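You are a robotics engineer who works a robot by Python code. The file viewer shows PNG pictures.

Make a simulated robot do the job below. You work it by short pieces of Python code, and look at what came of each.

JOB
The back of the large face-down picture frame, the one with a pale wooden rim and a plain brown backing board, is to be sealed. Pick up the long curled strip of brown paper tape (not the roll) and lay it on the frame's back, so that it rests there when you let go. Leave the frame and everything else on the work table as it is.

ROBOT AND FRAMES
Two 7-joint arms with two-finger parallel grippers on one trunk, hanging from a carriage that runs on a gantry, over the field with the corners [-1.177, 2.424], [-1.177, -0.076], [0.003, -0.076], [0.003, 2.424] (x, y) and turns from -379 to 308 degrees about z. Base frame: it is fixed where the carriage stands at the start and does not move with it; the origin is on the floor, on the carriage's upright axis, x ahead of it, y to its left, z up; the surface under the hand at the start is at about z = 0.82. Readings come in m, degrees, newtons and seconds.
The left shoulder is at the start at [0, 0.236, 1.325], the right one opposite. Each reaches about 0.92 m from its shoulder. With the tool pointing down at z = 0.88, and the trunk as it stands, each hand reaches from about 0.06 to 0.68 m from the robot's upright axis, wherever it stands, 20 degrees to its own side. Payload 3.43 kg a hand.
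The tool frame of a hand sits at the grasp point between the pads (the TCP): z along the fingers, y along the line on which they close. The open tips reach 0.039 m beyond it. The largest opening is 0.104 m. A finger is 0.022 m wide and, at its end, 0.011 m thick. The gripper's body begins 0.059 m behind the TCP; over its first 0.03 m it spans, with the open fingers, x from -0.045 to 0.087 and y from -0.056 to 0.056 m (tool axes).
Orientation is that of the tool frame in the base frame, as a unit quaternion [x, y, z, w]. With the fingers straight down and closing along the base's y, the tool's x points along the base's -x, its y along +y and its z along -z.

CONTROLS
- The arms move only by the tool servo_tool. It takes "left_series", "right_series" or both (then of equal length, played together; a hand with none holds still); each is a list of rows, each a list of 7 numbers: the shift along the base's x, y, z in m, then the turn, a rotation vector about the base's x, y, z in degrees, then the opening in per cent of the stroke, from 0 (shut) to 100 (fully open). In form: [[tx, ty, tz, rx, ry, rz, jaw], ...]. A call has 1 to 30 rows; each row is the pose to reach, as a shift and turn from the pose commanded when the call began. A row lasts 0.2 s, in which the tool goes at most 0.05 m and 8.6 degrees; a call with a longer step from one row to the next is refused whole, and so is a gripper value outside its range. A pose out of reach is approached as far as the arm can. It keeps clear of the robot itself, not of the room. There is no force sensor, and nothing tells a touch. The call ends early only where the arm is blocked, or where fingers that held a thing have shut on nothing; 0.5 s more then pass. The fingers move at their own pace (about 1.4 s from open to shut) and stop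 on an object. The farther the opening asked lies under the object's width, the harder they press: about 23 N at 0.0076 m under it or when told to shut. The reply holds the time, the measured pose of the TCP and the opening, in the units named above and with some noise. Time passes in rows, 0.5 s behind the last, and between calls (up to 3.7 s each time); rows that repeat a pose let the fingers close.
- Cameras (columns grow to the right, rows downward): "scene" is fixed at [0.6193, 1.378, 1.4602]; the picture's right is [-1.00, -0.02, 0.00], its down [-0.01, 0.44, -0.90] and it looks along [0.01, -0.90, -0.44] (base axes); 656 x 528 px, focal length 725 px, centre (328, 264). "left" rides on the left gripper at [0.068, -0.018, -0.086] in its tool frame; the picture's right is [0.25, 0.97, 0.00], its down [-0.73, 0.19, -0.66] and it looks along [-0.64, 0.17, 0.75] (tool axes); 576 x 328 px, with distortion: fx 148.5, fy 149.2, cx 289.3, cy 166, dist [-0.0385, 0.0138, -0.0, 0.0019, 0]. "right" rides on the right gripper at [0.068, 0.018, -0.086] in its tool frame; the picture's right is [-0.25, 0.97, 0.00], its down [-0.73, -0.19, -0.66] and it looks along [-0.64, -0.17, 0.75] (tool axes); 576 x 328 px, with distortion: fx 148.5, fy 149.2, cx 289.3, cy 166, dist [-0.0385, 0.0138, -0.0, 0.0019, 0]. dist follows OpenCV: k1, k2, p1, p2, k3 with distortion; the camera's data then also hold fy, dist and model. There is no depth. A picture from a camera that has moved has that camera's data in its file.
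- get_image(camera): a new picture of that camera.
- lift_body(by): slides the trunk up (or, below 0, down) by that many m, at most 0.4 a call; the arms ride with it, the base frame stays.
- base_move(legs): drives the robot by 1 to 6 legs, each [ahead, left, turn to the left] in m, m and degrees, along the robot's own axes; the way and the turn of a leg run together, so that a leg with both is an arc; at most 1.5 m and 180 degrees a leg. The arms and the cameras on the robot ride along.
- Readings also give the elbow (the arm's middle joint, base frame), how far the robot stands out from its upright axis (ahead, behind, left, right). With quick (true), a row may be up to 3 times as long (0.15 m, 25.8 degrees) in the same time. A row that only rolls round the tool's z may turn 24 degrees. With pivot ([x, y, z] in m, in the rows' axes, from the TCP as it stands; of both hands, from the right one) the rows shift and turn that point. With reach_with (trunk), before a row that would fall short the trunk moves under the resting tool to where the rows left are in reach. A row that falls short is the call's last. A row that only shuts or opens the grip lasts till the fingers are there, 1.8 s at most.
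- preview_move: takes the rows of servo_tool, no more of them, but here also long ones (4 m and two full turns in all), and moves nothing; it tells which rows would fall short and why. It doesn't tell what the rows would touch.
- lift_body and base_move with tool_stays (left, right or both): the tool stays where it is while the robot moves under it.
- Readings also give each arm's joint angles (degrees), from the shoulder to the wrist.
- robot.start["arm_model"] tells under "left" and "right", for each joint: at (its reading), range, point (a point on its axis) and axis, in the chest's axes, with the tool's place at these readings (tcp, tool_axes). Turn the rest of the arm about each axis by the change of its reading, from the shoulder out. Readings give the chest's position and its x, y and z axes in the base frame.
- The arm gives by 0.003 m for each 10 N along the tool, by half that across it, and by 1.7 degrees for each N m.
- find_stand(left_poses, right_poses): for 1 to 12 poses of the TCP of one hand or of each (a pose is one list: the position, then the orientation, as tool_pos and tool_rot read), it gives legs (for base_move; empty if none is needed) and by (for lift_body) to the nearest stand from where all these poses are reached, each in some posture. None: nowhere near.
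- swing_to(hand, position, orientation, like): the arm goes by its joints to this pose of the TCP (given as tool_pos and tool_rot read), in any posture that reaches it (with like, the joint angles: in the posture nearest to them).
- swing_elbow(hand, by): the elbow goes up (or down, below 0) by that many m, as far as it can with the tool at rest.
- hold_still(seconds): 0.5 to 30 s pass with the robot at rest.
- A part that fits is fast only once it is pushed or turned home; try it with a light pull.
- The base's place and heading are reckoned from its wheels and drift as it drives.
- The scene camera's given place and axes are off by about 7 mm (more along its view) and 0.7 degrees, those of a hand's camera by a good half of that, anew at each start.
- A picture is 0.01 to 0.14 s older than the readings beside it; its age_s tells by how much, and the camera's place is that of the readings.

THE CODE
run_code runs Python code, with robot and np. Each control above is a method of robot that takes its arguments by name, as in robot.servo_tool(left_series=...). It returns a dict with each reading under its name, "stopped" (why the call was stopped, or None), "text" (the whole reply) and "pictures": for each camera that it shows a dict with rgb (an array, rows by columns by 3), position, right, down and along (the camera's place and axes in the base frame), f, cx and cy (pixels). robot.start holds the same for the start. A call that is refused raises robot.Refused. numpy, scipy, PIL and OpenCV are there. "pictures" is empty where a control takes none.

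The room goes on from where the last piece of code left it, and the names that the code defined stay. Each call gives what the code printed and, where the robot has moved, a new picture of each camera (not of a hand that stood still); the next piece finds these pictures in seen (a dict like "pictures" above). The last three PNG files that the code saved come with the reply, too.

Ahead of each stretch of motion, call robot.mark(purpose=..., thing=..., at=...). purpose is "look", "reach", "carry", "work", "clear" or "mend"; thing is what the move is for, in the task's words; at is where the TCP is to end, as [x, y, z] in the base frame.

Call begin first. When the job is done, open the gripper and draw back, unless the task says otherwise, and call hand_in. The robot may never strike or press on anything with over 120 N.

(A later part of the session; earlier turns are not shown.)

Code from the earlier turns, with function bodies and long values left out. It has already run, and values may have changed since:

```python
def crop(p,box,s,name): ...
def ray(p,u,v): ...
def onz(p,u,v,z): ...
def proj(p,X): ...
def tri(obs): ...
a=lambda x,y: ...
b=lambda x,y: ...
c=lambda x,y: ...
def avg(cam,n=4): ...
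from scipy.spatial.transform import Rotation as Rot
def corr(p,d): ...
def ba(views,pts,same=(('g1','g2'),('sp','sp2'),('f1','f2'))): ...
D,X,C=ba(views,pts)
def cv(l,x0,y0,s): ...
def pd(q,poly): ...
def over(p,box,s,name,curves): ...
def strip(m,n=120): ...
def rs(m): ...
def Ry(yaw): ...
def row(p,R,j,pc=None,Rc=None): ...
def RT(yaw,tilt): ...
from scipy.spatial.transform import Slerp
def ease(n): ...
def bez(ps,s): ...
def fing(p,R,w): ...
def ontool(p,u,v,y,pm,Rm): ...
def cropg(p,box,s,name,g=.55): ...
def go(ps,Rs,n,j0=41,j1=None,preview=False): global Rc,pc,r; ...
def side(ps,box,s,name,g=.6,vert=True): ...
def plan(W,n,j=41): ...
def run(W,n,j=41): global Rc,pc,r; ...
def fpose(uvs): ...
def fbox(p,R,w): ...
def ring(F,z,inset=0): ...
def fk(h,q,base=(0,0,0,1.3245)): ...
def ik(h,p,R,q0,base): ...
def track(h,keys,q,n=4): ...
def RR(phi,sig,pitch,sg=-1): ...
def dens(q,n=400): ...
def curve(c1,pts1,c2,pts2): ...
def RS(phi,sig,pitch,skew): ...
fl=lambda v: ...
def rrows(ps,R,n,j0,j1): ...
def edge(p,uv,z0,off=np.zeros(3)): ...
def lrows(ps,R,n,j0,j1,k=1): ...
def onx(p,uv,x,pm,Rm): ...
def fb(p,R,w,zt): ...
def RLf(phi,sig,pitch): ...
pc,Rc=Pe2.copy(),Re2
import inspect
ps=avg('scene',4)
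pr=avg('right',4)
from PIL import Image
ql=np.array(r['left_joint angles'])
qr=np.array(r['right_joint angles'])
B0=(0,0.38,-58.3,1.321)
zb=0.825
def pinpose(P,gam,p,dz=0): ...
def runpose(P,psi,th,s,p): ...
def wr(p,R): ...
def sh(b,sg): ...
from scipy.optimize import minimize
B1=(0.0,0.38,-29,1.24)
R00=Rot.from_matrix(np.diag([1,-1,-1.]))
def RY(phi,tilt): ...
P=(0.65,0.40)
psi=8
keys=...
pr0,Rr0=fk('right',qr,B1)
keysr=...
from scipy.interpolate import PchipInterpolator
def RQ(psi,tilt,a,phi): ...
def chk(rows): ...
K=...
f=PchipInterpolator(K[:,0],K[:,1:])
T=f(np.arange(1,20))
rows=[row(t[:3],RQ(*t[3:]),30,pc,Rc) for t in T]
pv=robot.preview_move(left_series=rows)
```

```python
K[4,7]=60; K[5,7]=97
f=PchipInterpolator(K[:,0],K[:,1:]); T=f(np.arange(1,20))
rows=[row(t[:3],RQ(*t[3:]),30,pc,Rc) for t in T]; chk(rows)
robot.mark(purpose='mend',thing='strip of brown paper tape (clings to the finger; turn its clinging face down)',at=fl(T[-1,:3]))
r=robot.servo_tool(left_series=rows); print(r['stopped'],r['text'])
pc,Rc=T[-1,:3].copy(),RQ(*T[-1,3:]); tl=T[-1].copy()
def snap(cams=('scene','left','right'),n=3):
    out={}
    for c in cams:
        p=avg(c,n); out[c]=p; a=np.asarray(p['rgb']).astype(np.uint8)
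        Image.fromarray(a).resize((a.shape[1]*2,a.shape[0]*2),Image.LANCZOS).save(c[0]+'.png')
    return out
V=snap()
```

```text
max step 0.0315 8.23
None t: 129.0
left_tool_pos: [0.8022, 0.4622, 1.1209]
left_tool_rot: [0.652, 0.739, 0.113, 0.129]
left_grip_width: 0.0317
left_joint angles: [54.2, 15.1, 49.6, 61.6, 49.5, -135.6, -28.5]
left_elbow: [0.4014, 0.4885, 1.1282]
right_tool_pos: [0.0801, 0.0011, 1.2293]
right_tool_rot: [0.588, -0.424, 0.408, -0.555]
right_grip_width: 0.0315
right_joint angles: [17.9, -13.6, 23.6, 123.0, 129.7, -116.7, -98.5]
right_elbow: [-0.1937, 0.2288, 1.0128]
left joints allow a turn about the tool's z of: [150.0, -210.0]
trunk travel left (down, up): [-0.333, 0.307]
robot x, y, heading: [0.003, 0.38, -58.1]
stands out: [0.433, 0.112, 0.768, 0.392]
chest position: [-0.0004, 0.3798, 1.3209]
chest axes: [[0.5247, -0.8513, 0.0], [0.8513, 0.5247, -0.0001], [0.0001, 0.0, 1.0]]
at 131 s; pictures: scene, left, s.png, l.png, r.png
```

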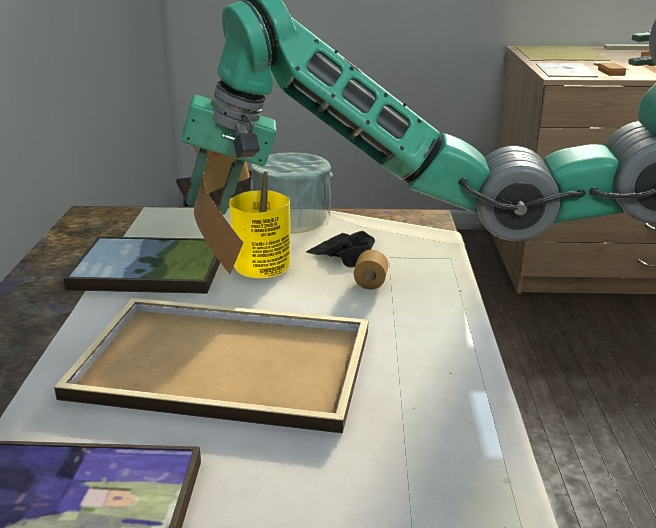

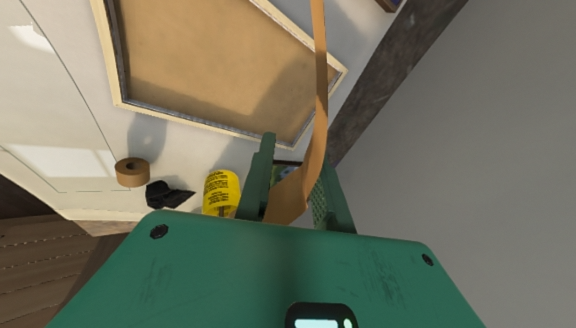

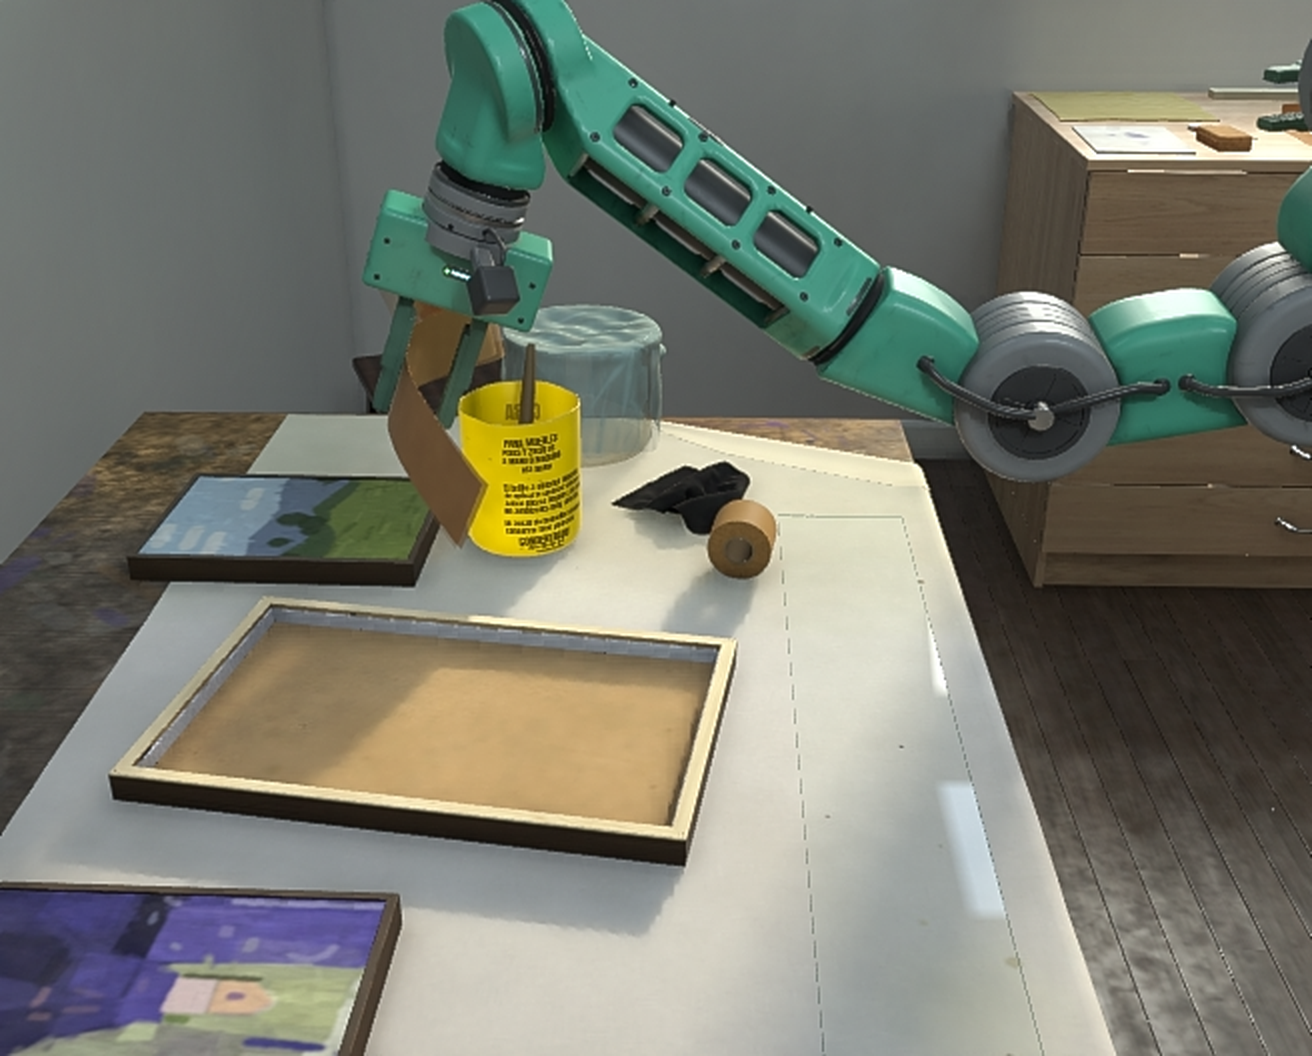

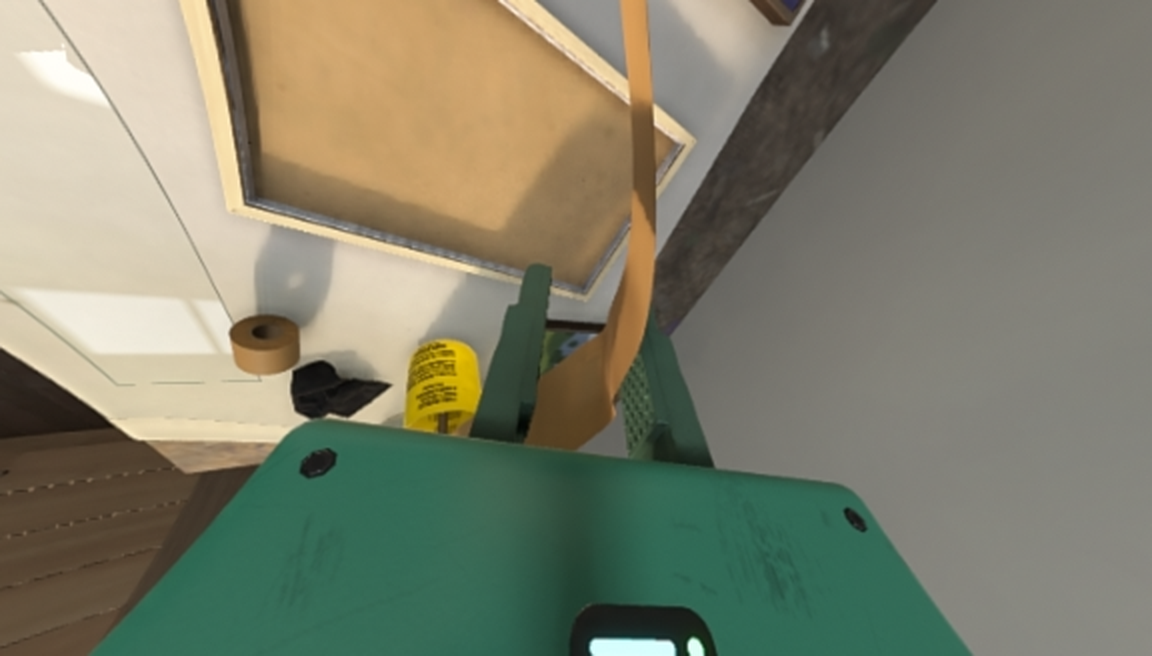

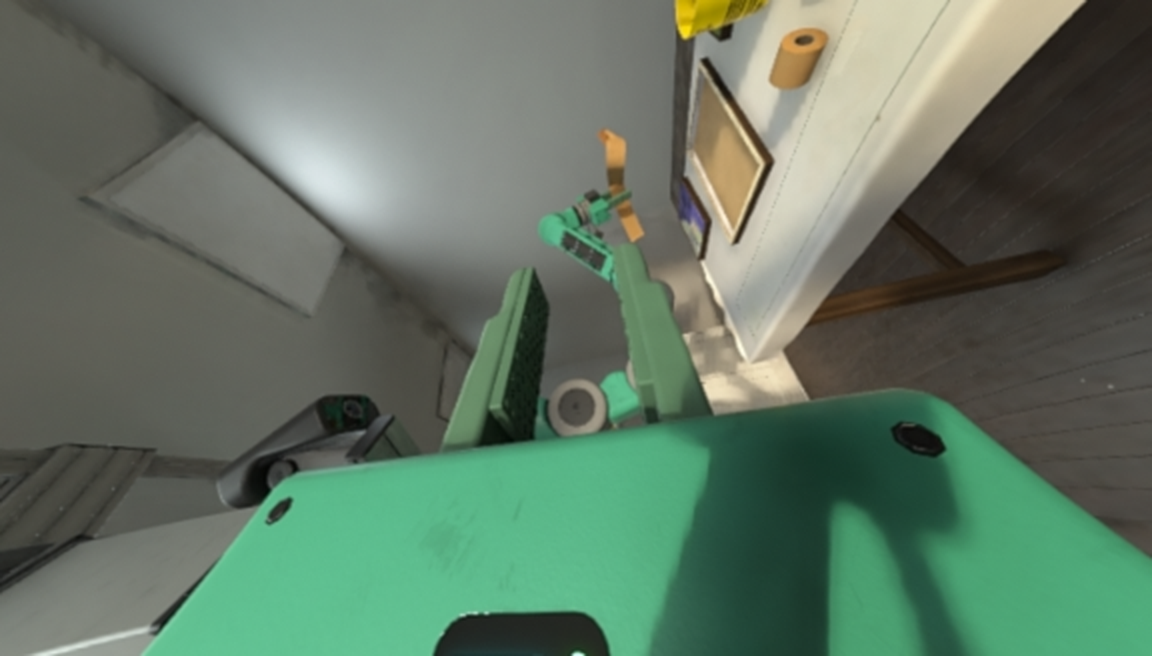

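```python
Va={c:avg(c,12) for c in ['scene','left','right']}
cropg(Va['scene'],(170,130,270,280),8,'sz.png')
cropg(Va['left'],(265,120,365,235),9,'lz.png',0.8)
cropg(Va['right'],(275,55,335,130),14,'rz.png',0.9)
```

```text
at 131 s; pictures: sz.png, lz.png, rz.png
```

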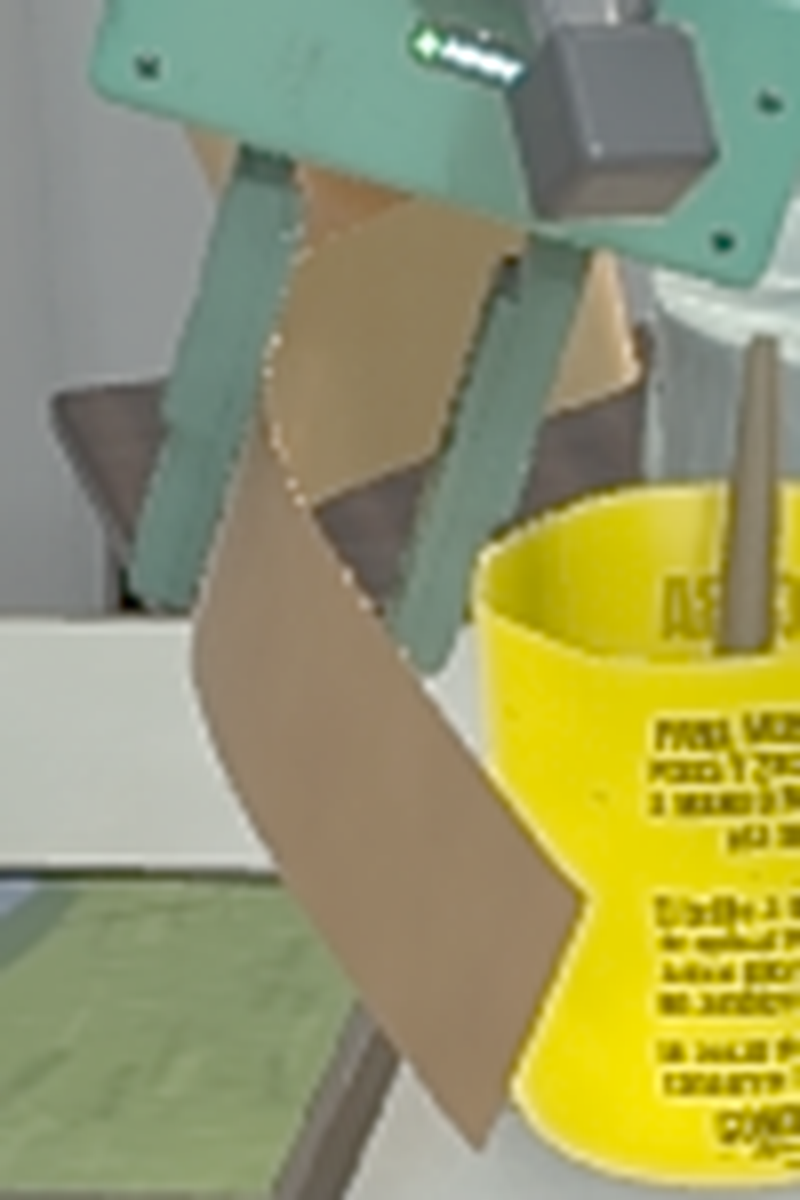

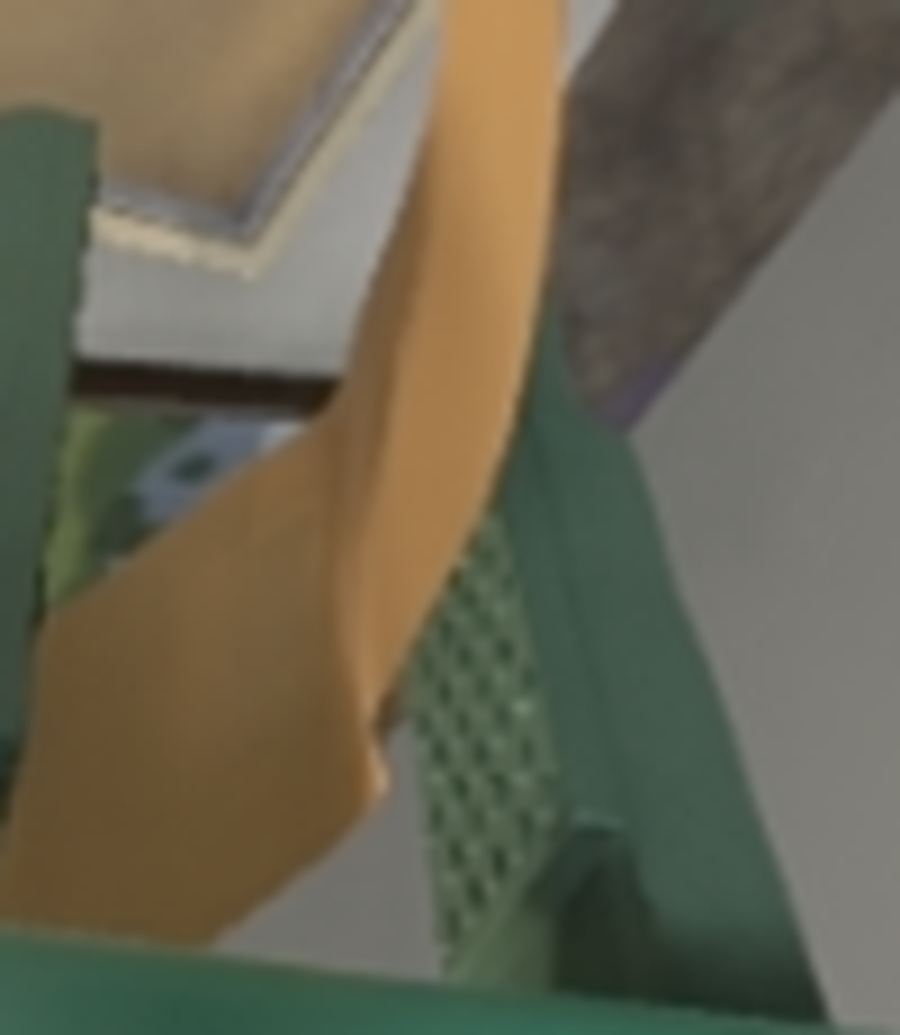

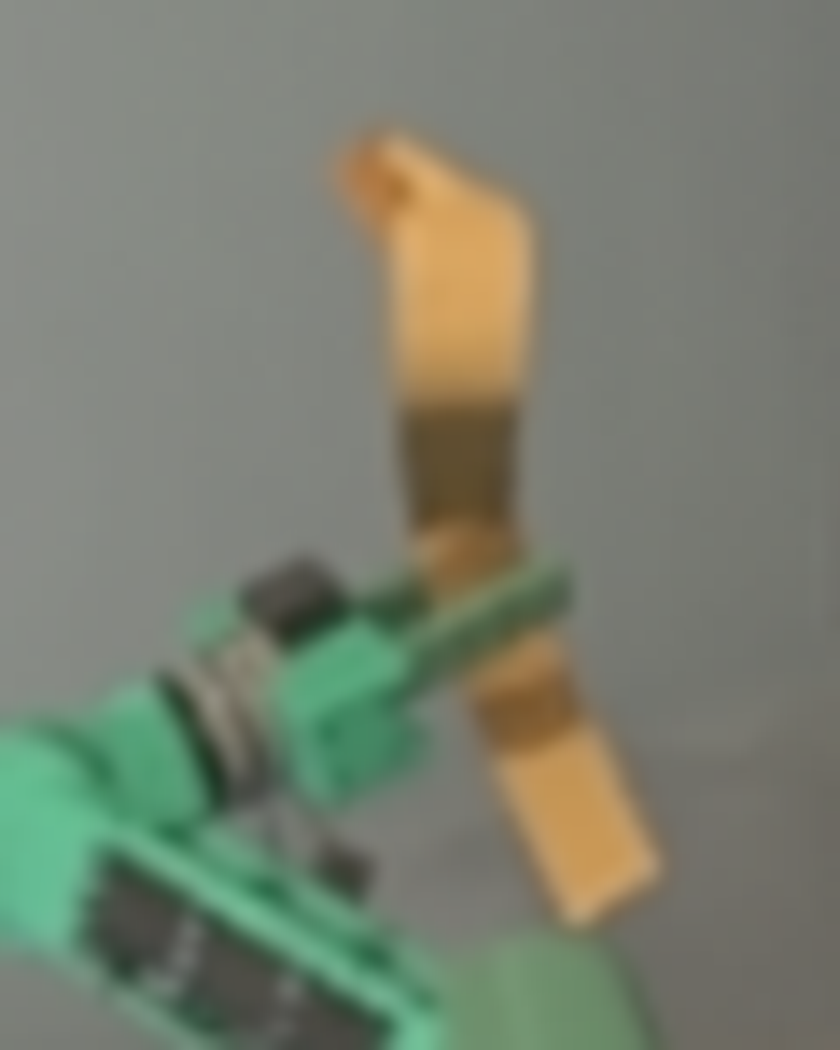

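```python
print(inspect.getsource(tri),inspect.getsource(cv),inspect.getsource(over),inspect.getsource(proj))
def intool(cam,p,R):
    q=dict(cam); q['position']=R.inv().apply(np.array(cam['position'])-p)
    for k in ['right','down','along']: q[k]=R.inv().apply(cam[k])
    return q
def SC(p): 
    q=dict(C['S']); q['rgb']=p['rgb']; return q
bias=np.array([.004,.002,-.001])
T1=(np.array([0.8299,0.4692,0.8768])+bias,Rot.from_quat([0.954,-0.008,0.024,0.3]))
T2=(np.array(r['left_tool_pos'])+bias,Rot.from_quat(r['left_tool_rot']))
s1=intool(SC(ps),*T1); r1=intool(corr(pr,D[1]),*T1); s2=intool(SC(Va['scene']),*T2); r2=intool(corr(Va['right'],D[1]),*T2)
print('tail base-side',tri([(s2,242.4,242.4),(r2,315.9,120.8)]))
print('tail tip-side',tri([(s2,229.8,273.6),(r2,321.9,116.5)]))
cropg(ps,(90,310,350,410),5,'sz.png',0.8)
```

```text
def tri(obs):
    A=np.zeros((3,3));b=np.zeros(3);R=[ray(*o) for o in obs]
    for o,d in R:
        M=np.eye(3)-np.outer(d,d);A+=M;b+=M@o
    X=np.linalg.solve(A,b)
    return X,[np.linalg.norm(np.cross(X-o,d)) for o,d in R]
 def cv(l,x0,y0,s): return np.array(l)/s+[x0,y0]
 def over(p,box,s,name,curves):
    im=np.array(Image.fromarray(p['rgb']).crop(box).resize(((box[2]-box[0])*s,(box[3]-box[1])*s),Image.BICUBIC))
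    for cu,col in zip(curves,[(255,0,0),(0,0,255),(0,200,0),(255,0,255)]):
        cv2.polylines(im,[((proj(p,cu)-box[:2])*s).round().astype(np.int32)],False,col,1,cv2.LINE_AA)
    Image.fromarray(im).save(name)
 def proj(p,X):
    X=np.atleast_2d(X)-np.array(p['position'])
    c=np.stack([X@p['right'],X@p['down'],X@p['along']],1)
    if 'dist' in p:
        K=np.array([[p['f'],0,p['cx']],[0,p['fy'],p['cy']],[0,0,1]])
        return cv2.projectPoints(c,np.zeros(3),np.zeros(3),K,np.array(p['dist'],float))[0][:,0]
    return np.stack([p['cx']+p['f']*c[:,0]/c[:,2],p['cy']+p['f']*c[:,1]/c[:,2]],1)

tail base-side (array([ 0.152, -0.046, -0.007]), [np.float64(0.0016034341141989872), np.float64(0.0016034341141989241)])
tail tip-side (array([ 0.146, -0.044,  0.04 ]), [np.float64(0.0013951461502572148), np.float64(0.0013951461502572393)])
at 131 s; pictures: sz.png
```

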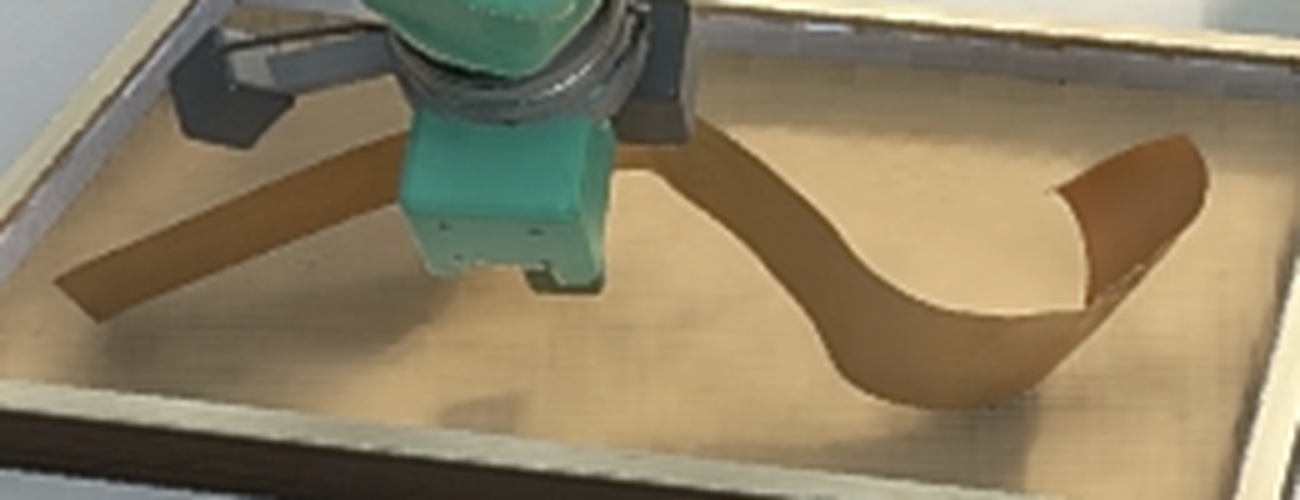

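```python
robot.mark(purpose='mend',thing='strip of brown paper tape (bring the right hand within reach to pin it)',at=[0.255,0.09,1.15])
r=robot.base_move(legs=[[0,0,29]],tool_stays='left'); print(r['stopped'],r['text'])
if not r['stopped']:
    r=robot.lift_body(by=-0.08); print(r['stopped'],r['text'])
V=snap()
```

```text
None t: 135.8
left_tool_pos: [0.8005, 0.4741, 1.1189]
left_tool_rot: [0.648, 0.741, 0.116, 0.129]
left_grip_width: 0.0317
left_joint angles: [18.2, 40.4, 33.0, 43.1, 36.8, -119.5, -32.5]
left_elbow: [0.3769, 0.5366, 1.1867]
right_tool_pos: [0.2556, 0.0918, 1.2286]
right_tool_rot: [0.677, -0.259, 0.253, -0.641]
right_grip_width: 0.0315
right_joint angles: [17.9, -14.2, 24.7, 122.4, 129.7, -116.8, -98.6]
right_elbow: [-0.0956, 0.1536, 1.0097]
trunk travel left (down, up): [-0.333, 0.307]
robot x, y, heading: [0.0002, 0.3814, -28.8]
stands out: [0.695, 0.114, 0.519, 0.392]
chest position: [-0.0003, 0.3798, 1.3207]
chest axes: [[0.8781, -0.4786, 0.0], [0.4786, 0.8781, 0.0], [0.0, 0.0, 1.0]]
None t: 137.6
left_tool_pos: [0.7999, 0.474, 1.039]
left_tool_rot: [0.648, 0.741, 0.116, 0.129]
left_grip_width: 0.0317
left_joint angles: [18.2, 40.4, 33.1, 43.0, 36.8, -119.4, -32.5]
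left_elbow: [0.3764, 0.5367, 1.1045]
right_tool_pos: [0.2564, 0.0922, 1.15]
right_tool_rot: [0.677, -0.259, 0.253, -0.641]
right_grip_width: 0.0315
right_joint angles: [17.9, -14.1, 24.5, 122.4, 129.7, -116.7, -98.6]
right_elbow: [-0.0953, 0.1514, 0.9308]
trunk travel left (down, up): [-0.253, 0.387]
robot x, y, heading: [0.0002, 0.3814, -28.8]
stands out: [0.696, 0.114, 0.519, 0.392]
chest position: [-0.0011, 0.3789, 1.2398]
chest axes: [[0.8781, -0.4785, 0.0], [0.4785, 0.8781, 0.0001], [0.0, 0.0, 1.0]]
at 139 s; pictures: scene, right, left, s.png, l.png, r.png
```

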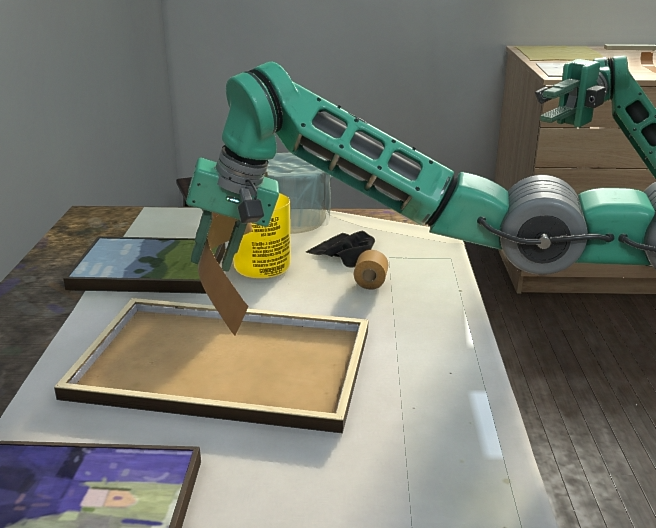

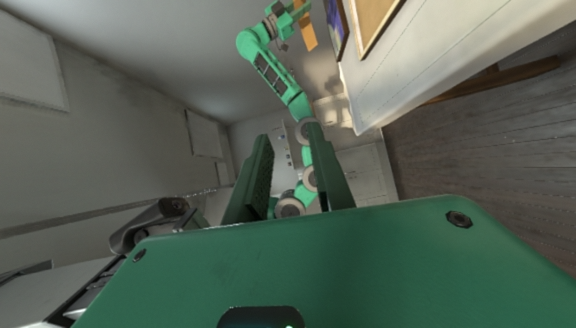

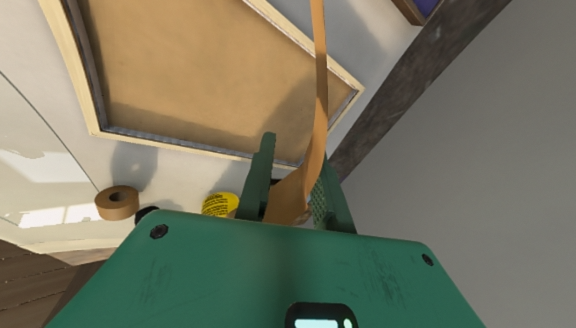

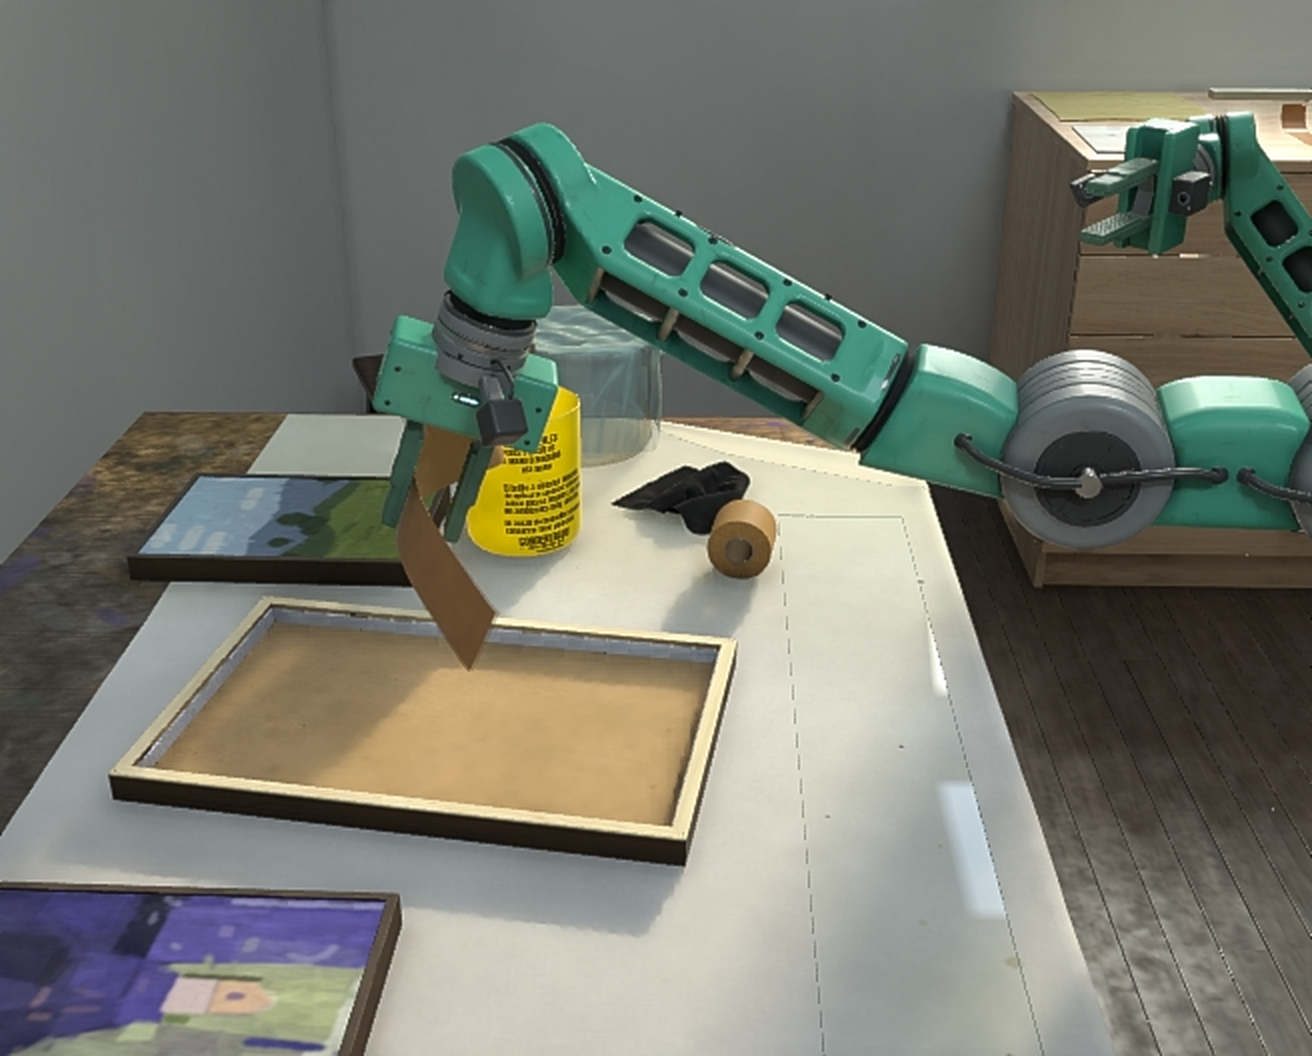

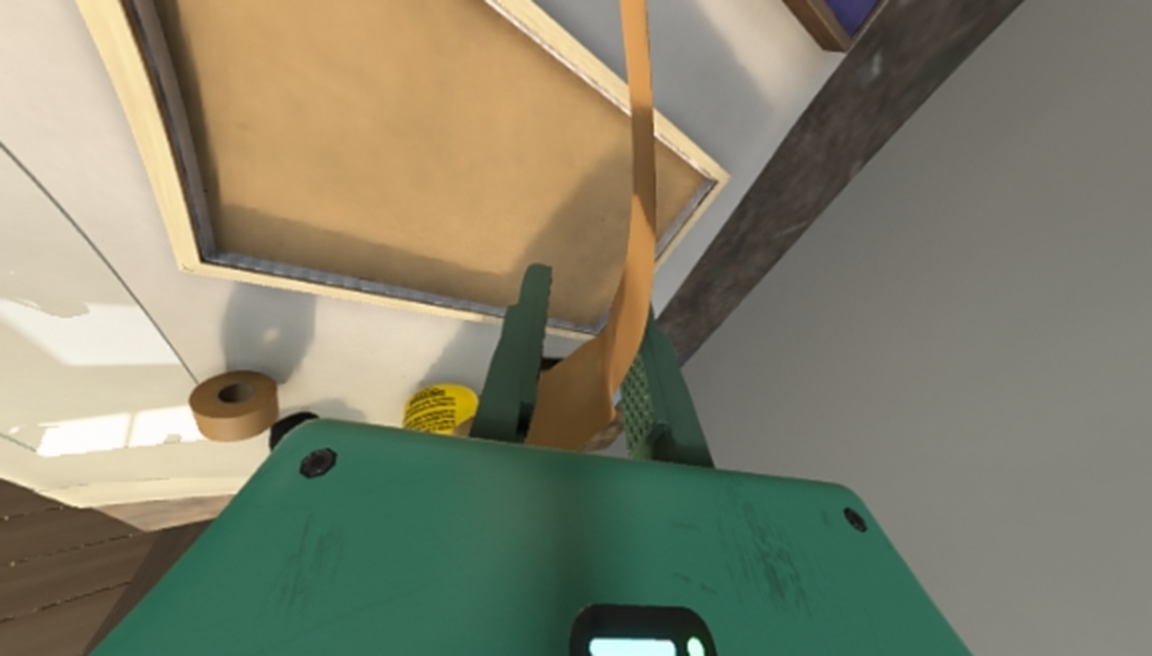

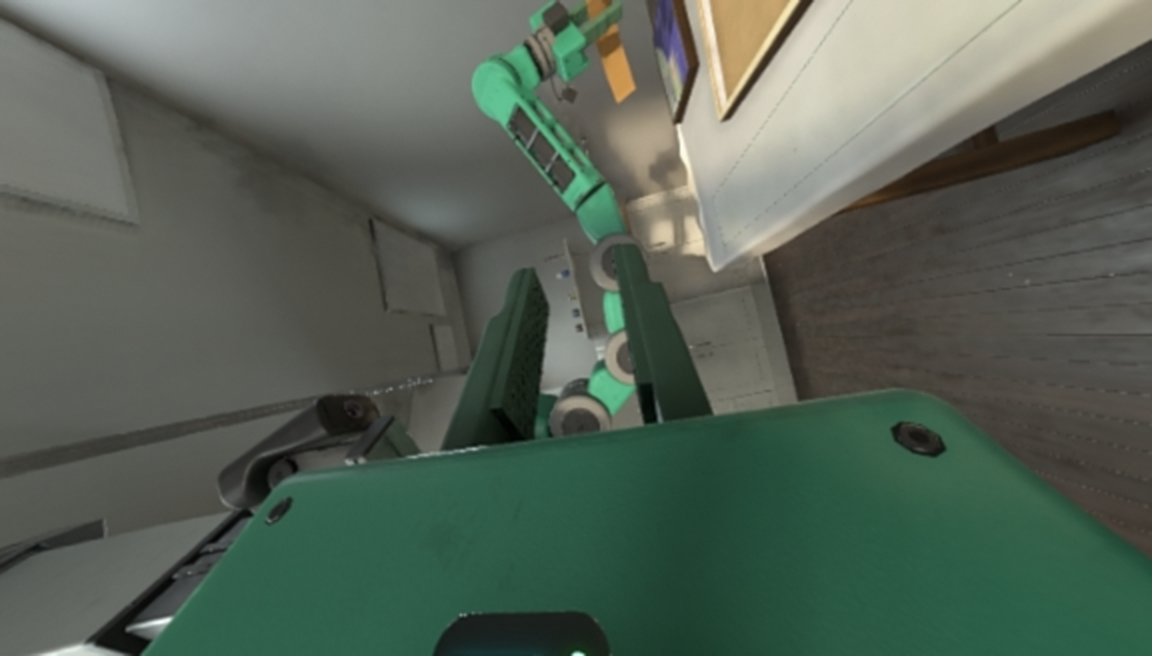

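```python
Vb=V
pc=np.array(r['left_tool_pos']); Rc=Rot.from_quat(r['left_tool_rot']); prc=np.array(r['right_tool_pos']); Rrc=Rot.from_quat(r['right_tool_rot'])
tA=np.array([0.152,-0.046,-0.007]); tB=np.array([0.146,-0.044,0.04]); tE=(tA+tB)/2
w=(tB-tA)/np.linalg.norm(tB-tA); t=tE-[0.03,0.014,0.004]; t-=w*(t@w); t/=np.linalg.norm(t); M=Rot.from_matrix(np.stack([t,np.cross(w,t),w],1))
def handpts(op,tip):
    P_=[[x,s*(op/2+0.011),tip] for x in(-.011,.011) for s in(-1,1)]
    Bd=[[x,y,z] for x in(-.022,.022) for y in(-.056,.056) for z in(-.059,-.115)]
    Cm=[[x,y,z] for x in(-.055,.09) for y in(-.035,.035) for z in(-.07,-.115)]
    return np.array(P_),np.array(Bd),np.array(Cm)
def laypose(E,psi,sig,p,dz=0):
    R=RR(180+psi,sig,p,1)*M.inv(); q=np.array([E[0],E[1],0])-R.apply(tE); q[2]=zb+dz-R.apply(tB)[2]; return q,R
for sig,p in [(8,30),(10,32),(12,32)]:
    q,R=laypose((0.624,0.41),5,sig,p); print(q,wr(q,R),[ (R.apply(x)+q)[:,2].min().round(4) for x in handpts(0.0317,0.03)],np.degrees((R*Rc.inv()).magnitude()))
pL,RL=laypose((0.624,0.41),5,10,32,0.02)
pR,RRp=pinpose((0.625,0.405),15,48,0.085)
n=22
sl=Slerp([0,1],Rot.concatenate([Rc,RL])); sr=Slerp([0,1],Rot.concatenate([Rrc,RRp]))
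LP=[(bez([pc,[0.79,0.45,1.04],pL+[0,0,0.08],pL],s),sl(s)) for s in ease(n)]
RP=[(bez([prc,[0.42,0.25,1.13],pR+[-0.06,-0.02,0.07],pR],s),sr(s)) for s in ease(n)]
Lr=[row(p,R,30,pc,Rc) for p,R in LP]; Rr=[row(p,R,max(0,30-3*(i+1)),prc,Rrc) for i,(p,R) in enumerate(RP)]
chk(Lr);chk(Rr)
for (p,R),(p2,R2) in list(zip(LP,RP))[::3]: print(p,R.apply(tB)+p,R.apply([-0.16,0.03,0.03])+p,'| R',p2)
print(robot.preview_move(left_series=Lr,right_series=Rr)['text'])
track('left',[(pc,Rc,B1)]+[(*x,B1) for x in LP[7::7]],np.array(r['left_joint angles']));
```

```text
[0.775 0.406 0.878] [0.772 0.589 0.991] [np.float64(0.8381), np.float64(0.8587), np.float64(0.8499)] 85.31534021428082
[0.774 0.406 0.884] [0.766 0.584 1.003] [np.float64(0.8432), np.float64(0.8673), np.float64(0.8569)] 82.96572481974755
[0.772 0.405 0.889] [0.76  0.583 1.008] [np.float64(0.8484), np.float64(0.873), np.float64(0.8602)] 81.88700510046937
max step 0.0126 5.64
max step 0.0401 3.76
[0.8   0.474 1.039] [0.753 0.612 0.98 ] [0.859 0.319 1.028] | R [0.259 0.095 1.15 ]
[0.797 0.467 1.038] [0.74  0.597 0.97 ] [0.864 0.316 1.037] | R [0.299 0.133 1.142]
[0.792 0.454 1.03 ] [0.715 0.565 0.95 ] [0.874 0.311 1.046] | R [0.369 0.2   1.12 ]
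[0.785 0.437 1.011] [0.684 0.518 0.922] [0.888 0.311 1.042] | R [0.45  0.276 1.078]
[0.779 0.42  0.98 ] [0.656 0.467 0.893] [0.902 0.317 1.02 ] | R [0.524 0.34  1.025]
[0.775 0.41  0.945] [0.638 0.425 0.868] [0.915 0.331 0.986] | R [0.578 0.382 0.977]
[0.774 0.406 0.915] [0.63  0.399 0.851] [0.923 0.345 0.953] | R [0.609 0.399 0.945]
[0.774 0.406 0.904] [0.628 0.39  0.845] [0.926 0.352 0.939] | R [0.619 0.403 0.934]
every row is in reach
left [  22.   45.   34.   32.   56. -123.  -15.] err 0.0 elbow [0.39 0.55 1.13] wrist [0.75 0.5  1.23]
left [  26.   44.   29.   23.   78. -111.   -3.] err 0.0 elbow [0.39 0.57 1.11] wrist [0.77 0.56 1.12]
left [  29.   47.   19.   18.   88. -102.   -5.] err 0.0 elbow [0.39 0.59 1.1 ] wrist [0.77 0.58 1.02]
at 139 s; pictures: scene
```

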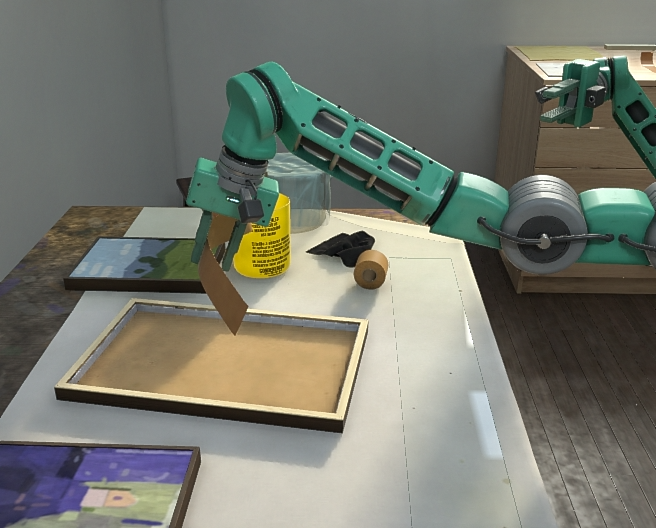

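```python
pL,RL=laypose((0.628,0.42),15,9,32,0.02)
pR,RRp=pinpose((0.630,0.42),18,48,0.08)
n=20
sl=Slerp([0,1],Rot.concatenate([Rc,RL])); sr=Slerp([0,1],Rot.concatenate([Rrc,RRp]))
LP=[(bez([pc,[0.79,0.46,1.04],pL+[0,0,0.08],pL],s),sl(s)) for s in ease(n)]
RP=[(bez([prc,[0.42,0.25,1.13],pR+[-0.06,-0.02,0.07],pR],s),sr(s)) for s in ease(n)]
Lr=[row(p,R,30,pc,Rc) for p,R in LP]; Rr=[row(p,R,max(0,30-3*(i+1)),prc,Rrc) for i,(p,R) in enumerate(RP)]
chk(Lr);chk(Rr)
pv=robot.preview_move(left_series=Lr,right_series=Rr)['text']; print(pv)
if 'every row is in reach' in pv:
    robot.mark(purpose='carry',thing="strip of brown paper tape onto the frame's back",at=fl(pL))
    r=robot.servo_tool(left_series=Lr,right_series=Rr); print(r['stopped'],r['text'])
    pc,Rc,prc,Rrc=pL,RL,pR,RRp; print(pc,Rc.as_quat(),prc,Rrc.as_quat())
    V=snap()
```

```text
max step 0.0135 6.61
max step 0.0456 4.01
every row is in reach
None t: 143.2
left_tool_pos: [0.7779, 0.4433, 0.9008]
left_tool_rot: [0.155, 0.869, -0.435, 0.176]
left_grip_width: 0.0317
left_joint angles: [31.4, 34.5, 29.0, 25.1, 85.8, -98.1, 1.8]
left_elbow: [0.3665, 0.5999, 1.0662]
right_tool_pos: [0.6237, 0.4171, 0.9274]
right_tool_rot: [0.756, -0.548, 0.209, -0.29]
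right_grip_width: 0.0001
right_joint angles: [-47.1, 42.3, 8.3, 51.0, 19.2, -70.3, -70.2]
right_elbow: [0.1288, 0.2522, 1.0475]
left joints allow a turn about the tool's z of: [180.0, -180.0]
right joints allow a turn about the tool's z of: [240.0, -100.0]
trunk travel left (down, up): [-0.253, 0.387]
robot x, y, heading: [0.0002, 0.3814, -28.8]
stands out: [0.677, 0.1, 0.623, 0.336]
chest position: [-0.0013, 0.3789, 1.2397]
chest axes: [[0.8781, -0.4785, -0.0002], [0.4785, 0.8781, -0.0001], [0.0002, 0.0, 1.0]]
[0.777 0.442 0.901] [ 0.156  0.868 -0.437  0.177] [0.624 0.418 0.929] [ 0.755 -0.549  0.211 -0.29 ]
at 143 s; pictures: scene, right, left, s.png, l.png, r.png
```

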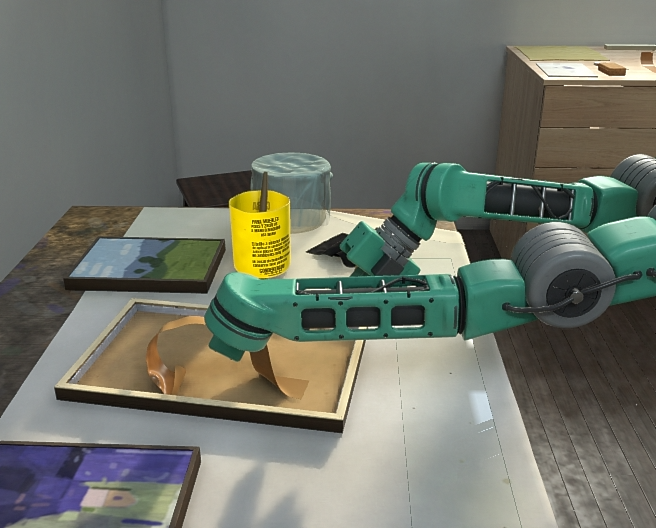

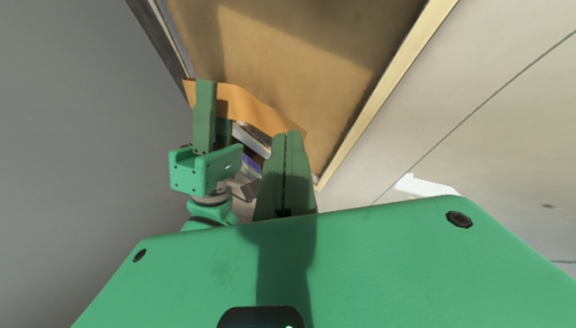

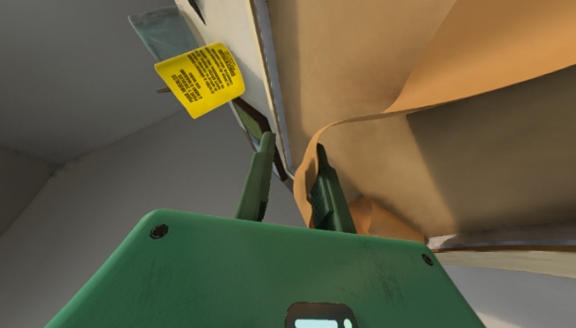

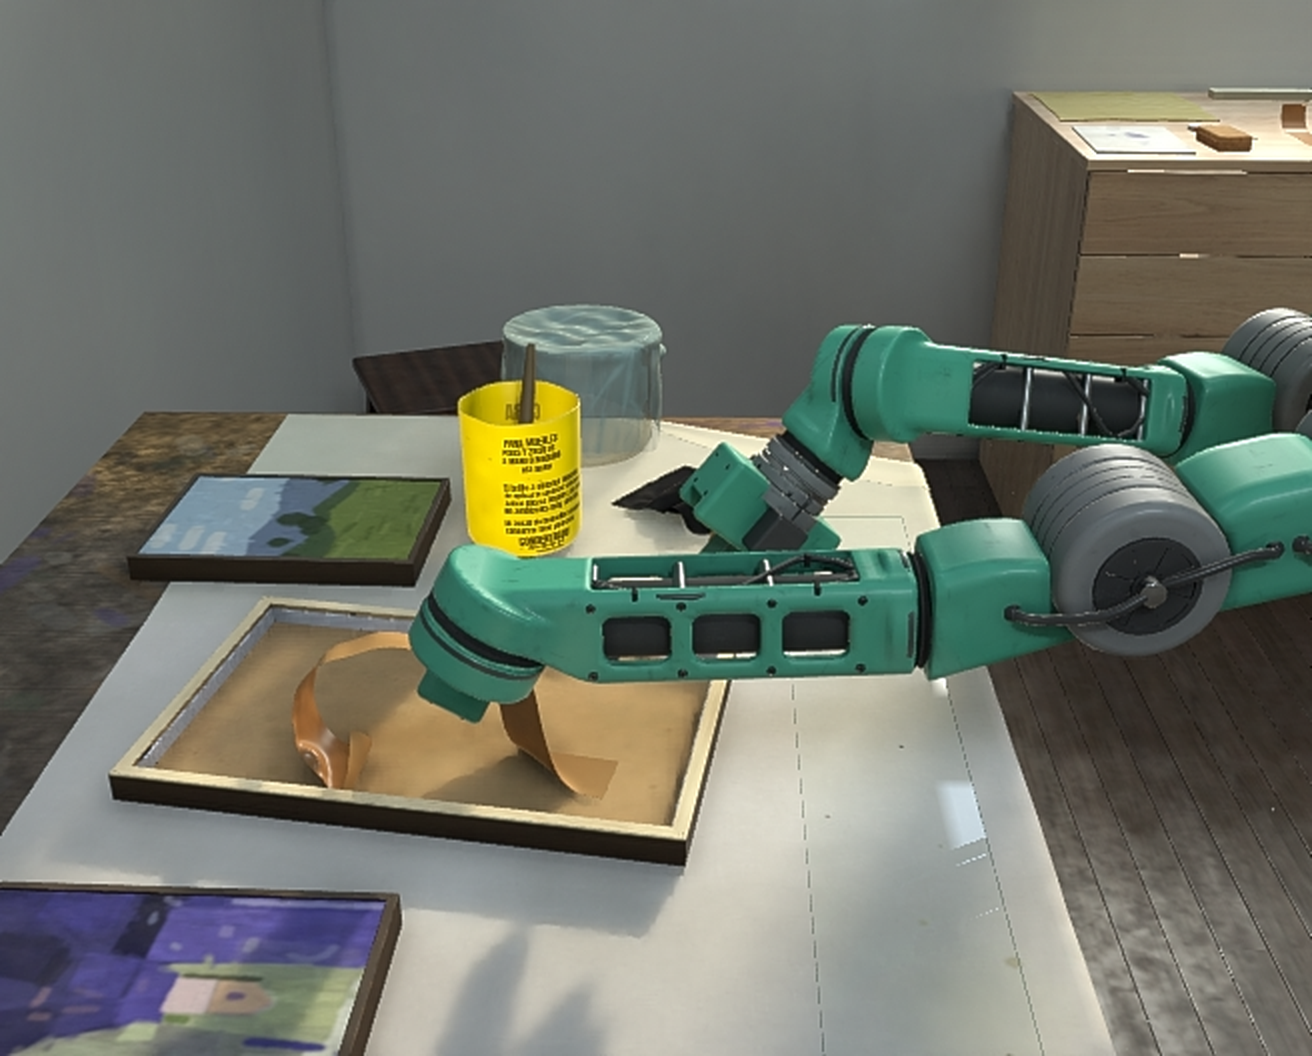

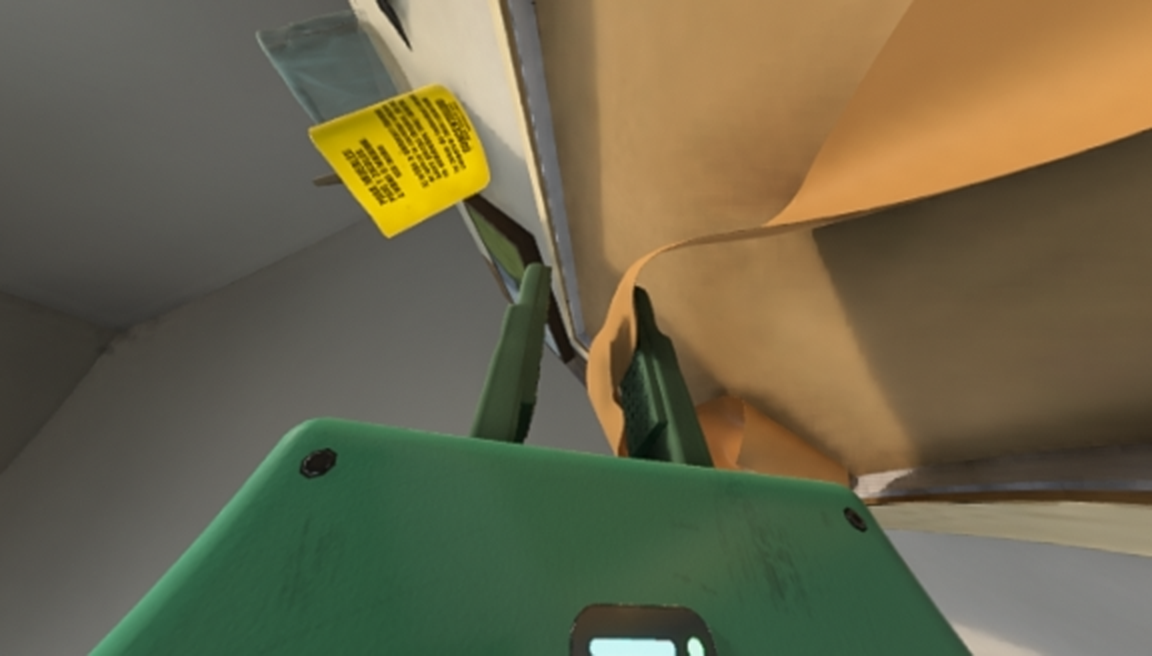

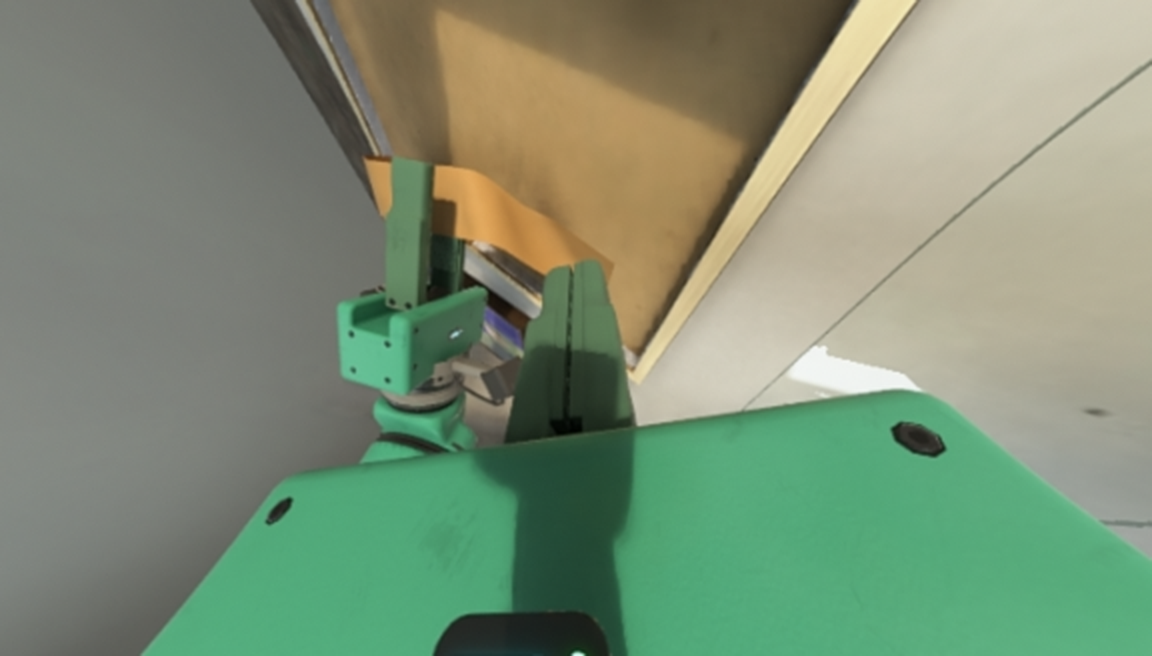

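```python
Vc={c:avg(c,10) for c in ['scene','left','right']}
cropg(Vc['scene'],(135,305,325,410),7,'sz.png',0.8)
cropg(Vc['left'],(270,90,450,260),6,'lz.png',0.7)
cropg(Vc['right'],(165,60,335,200),7,'rz.png',0.9)
```

```text
at 143 s; pictures: sz.png, lz.png, rz.png
```

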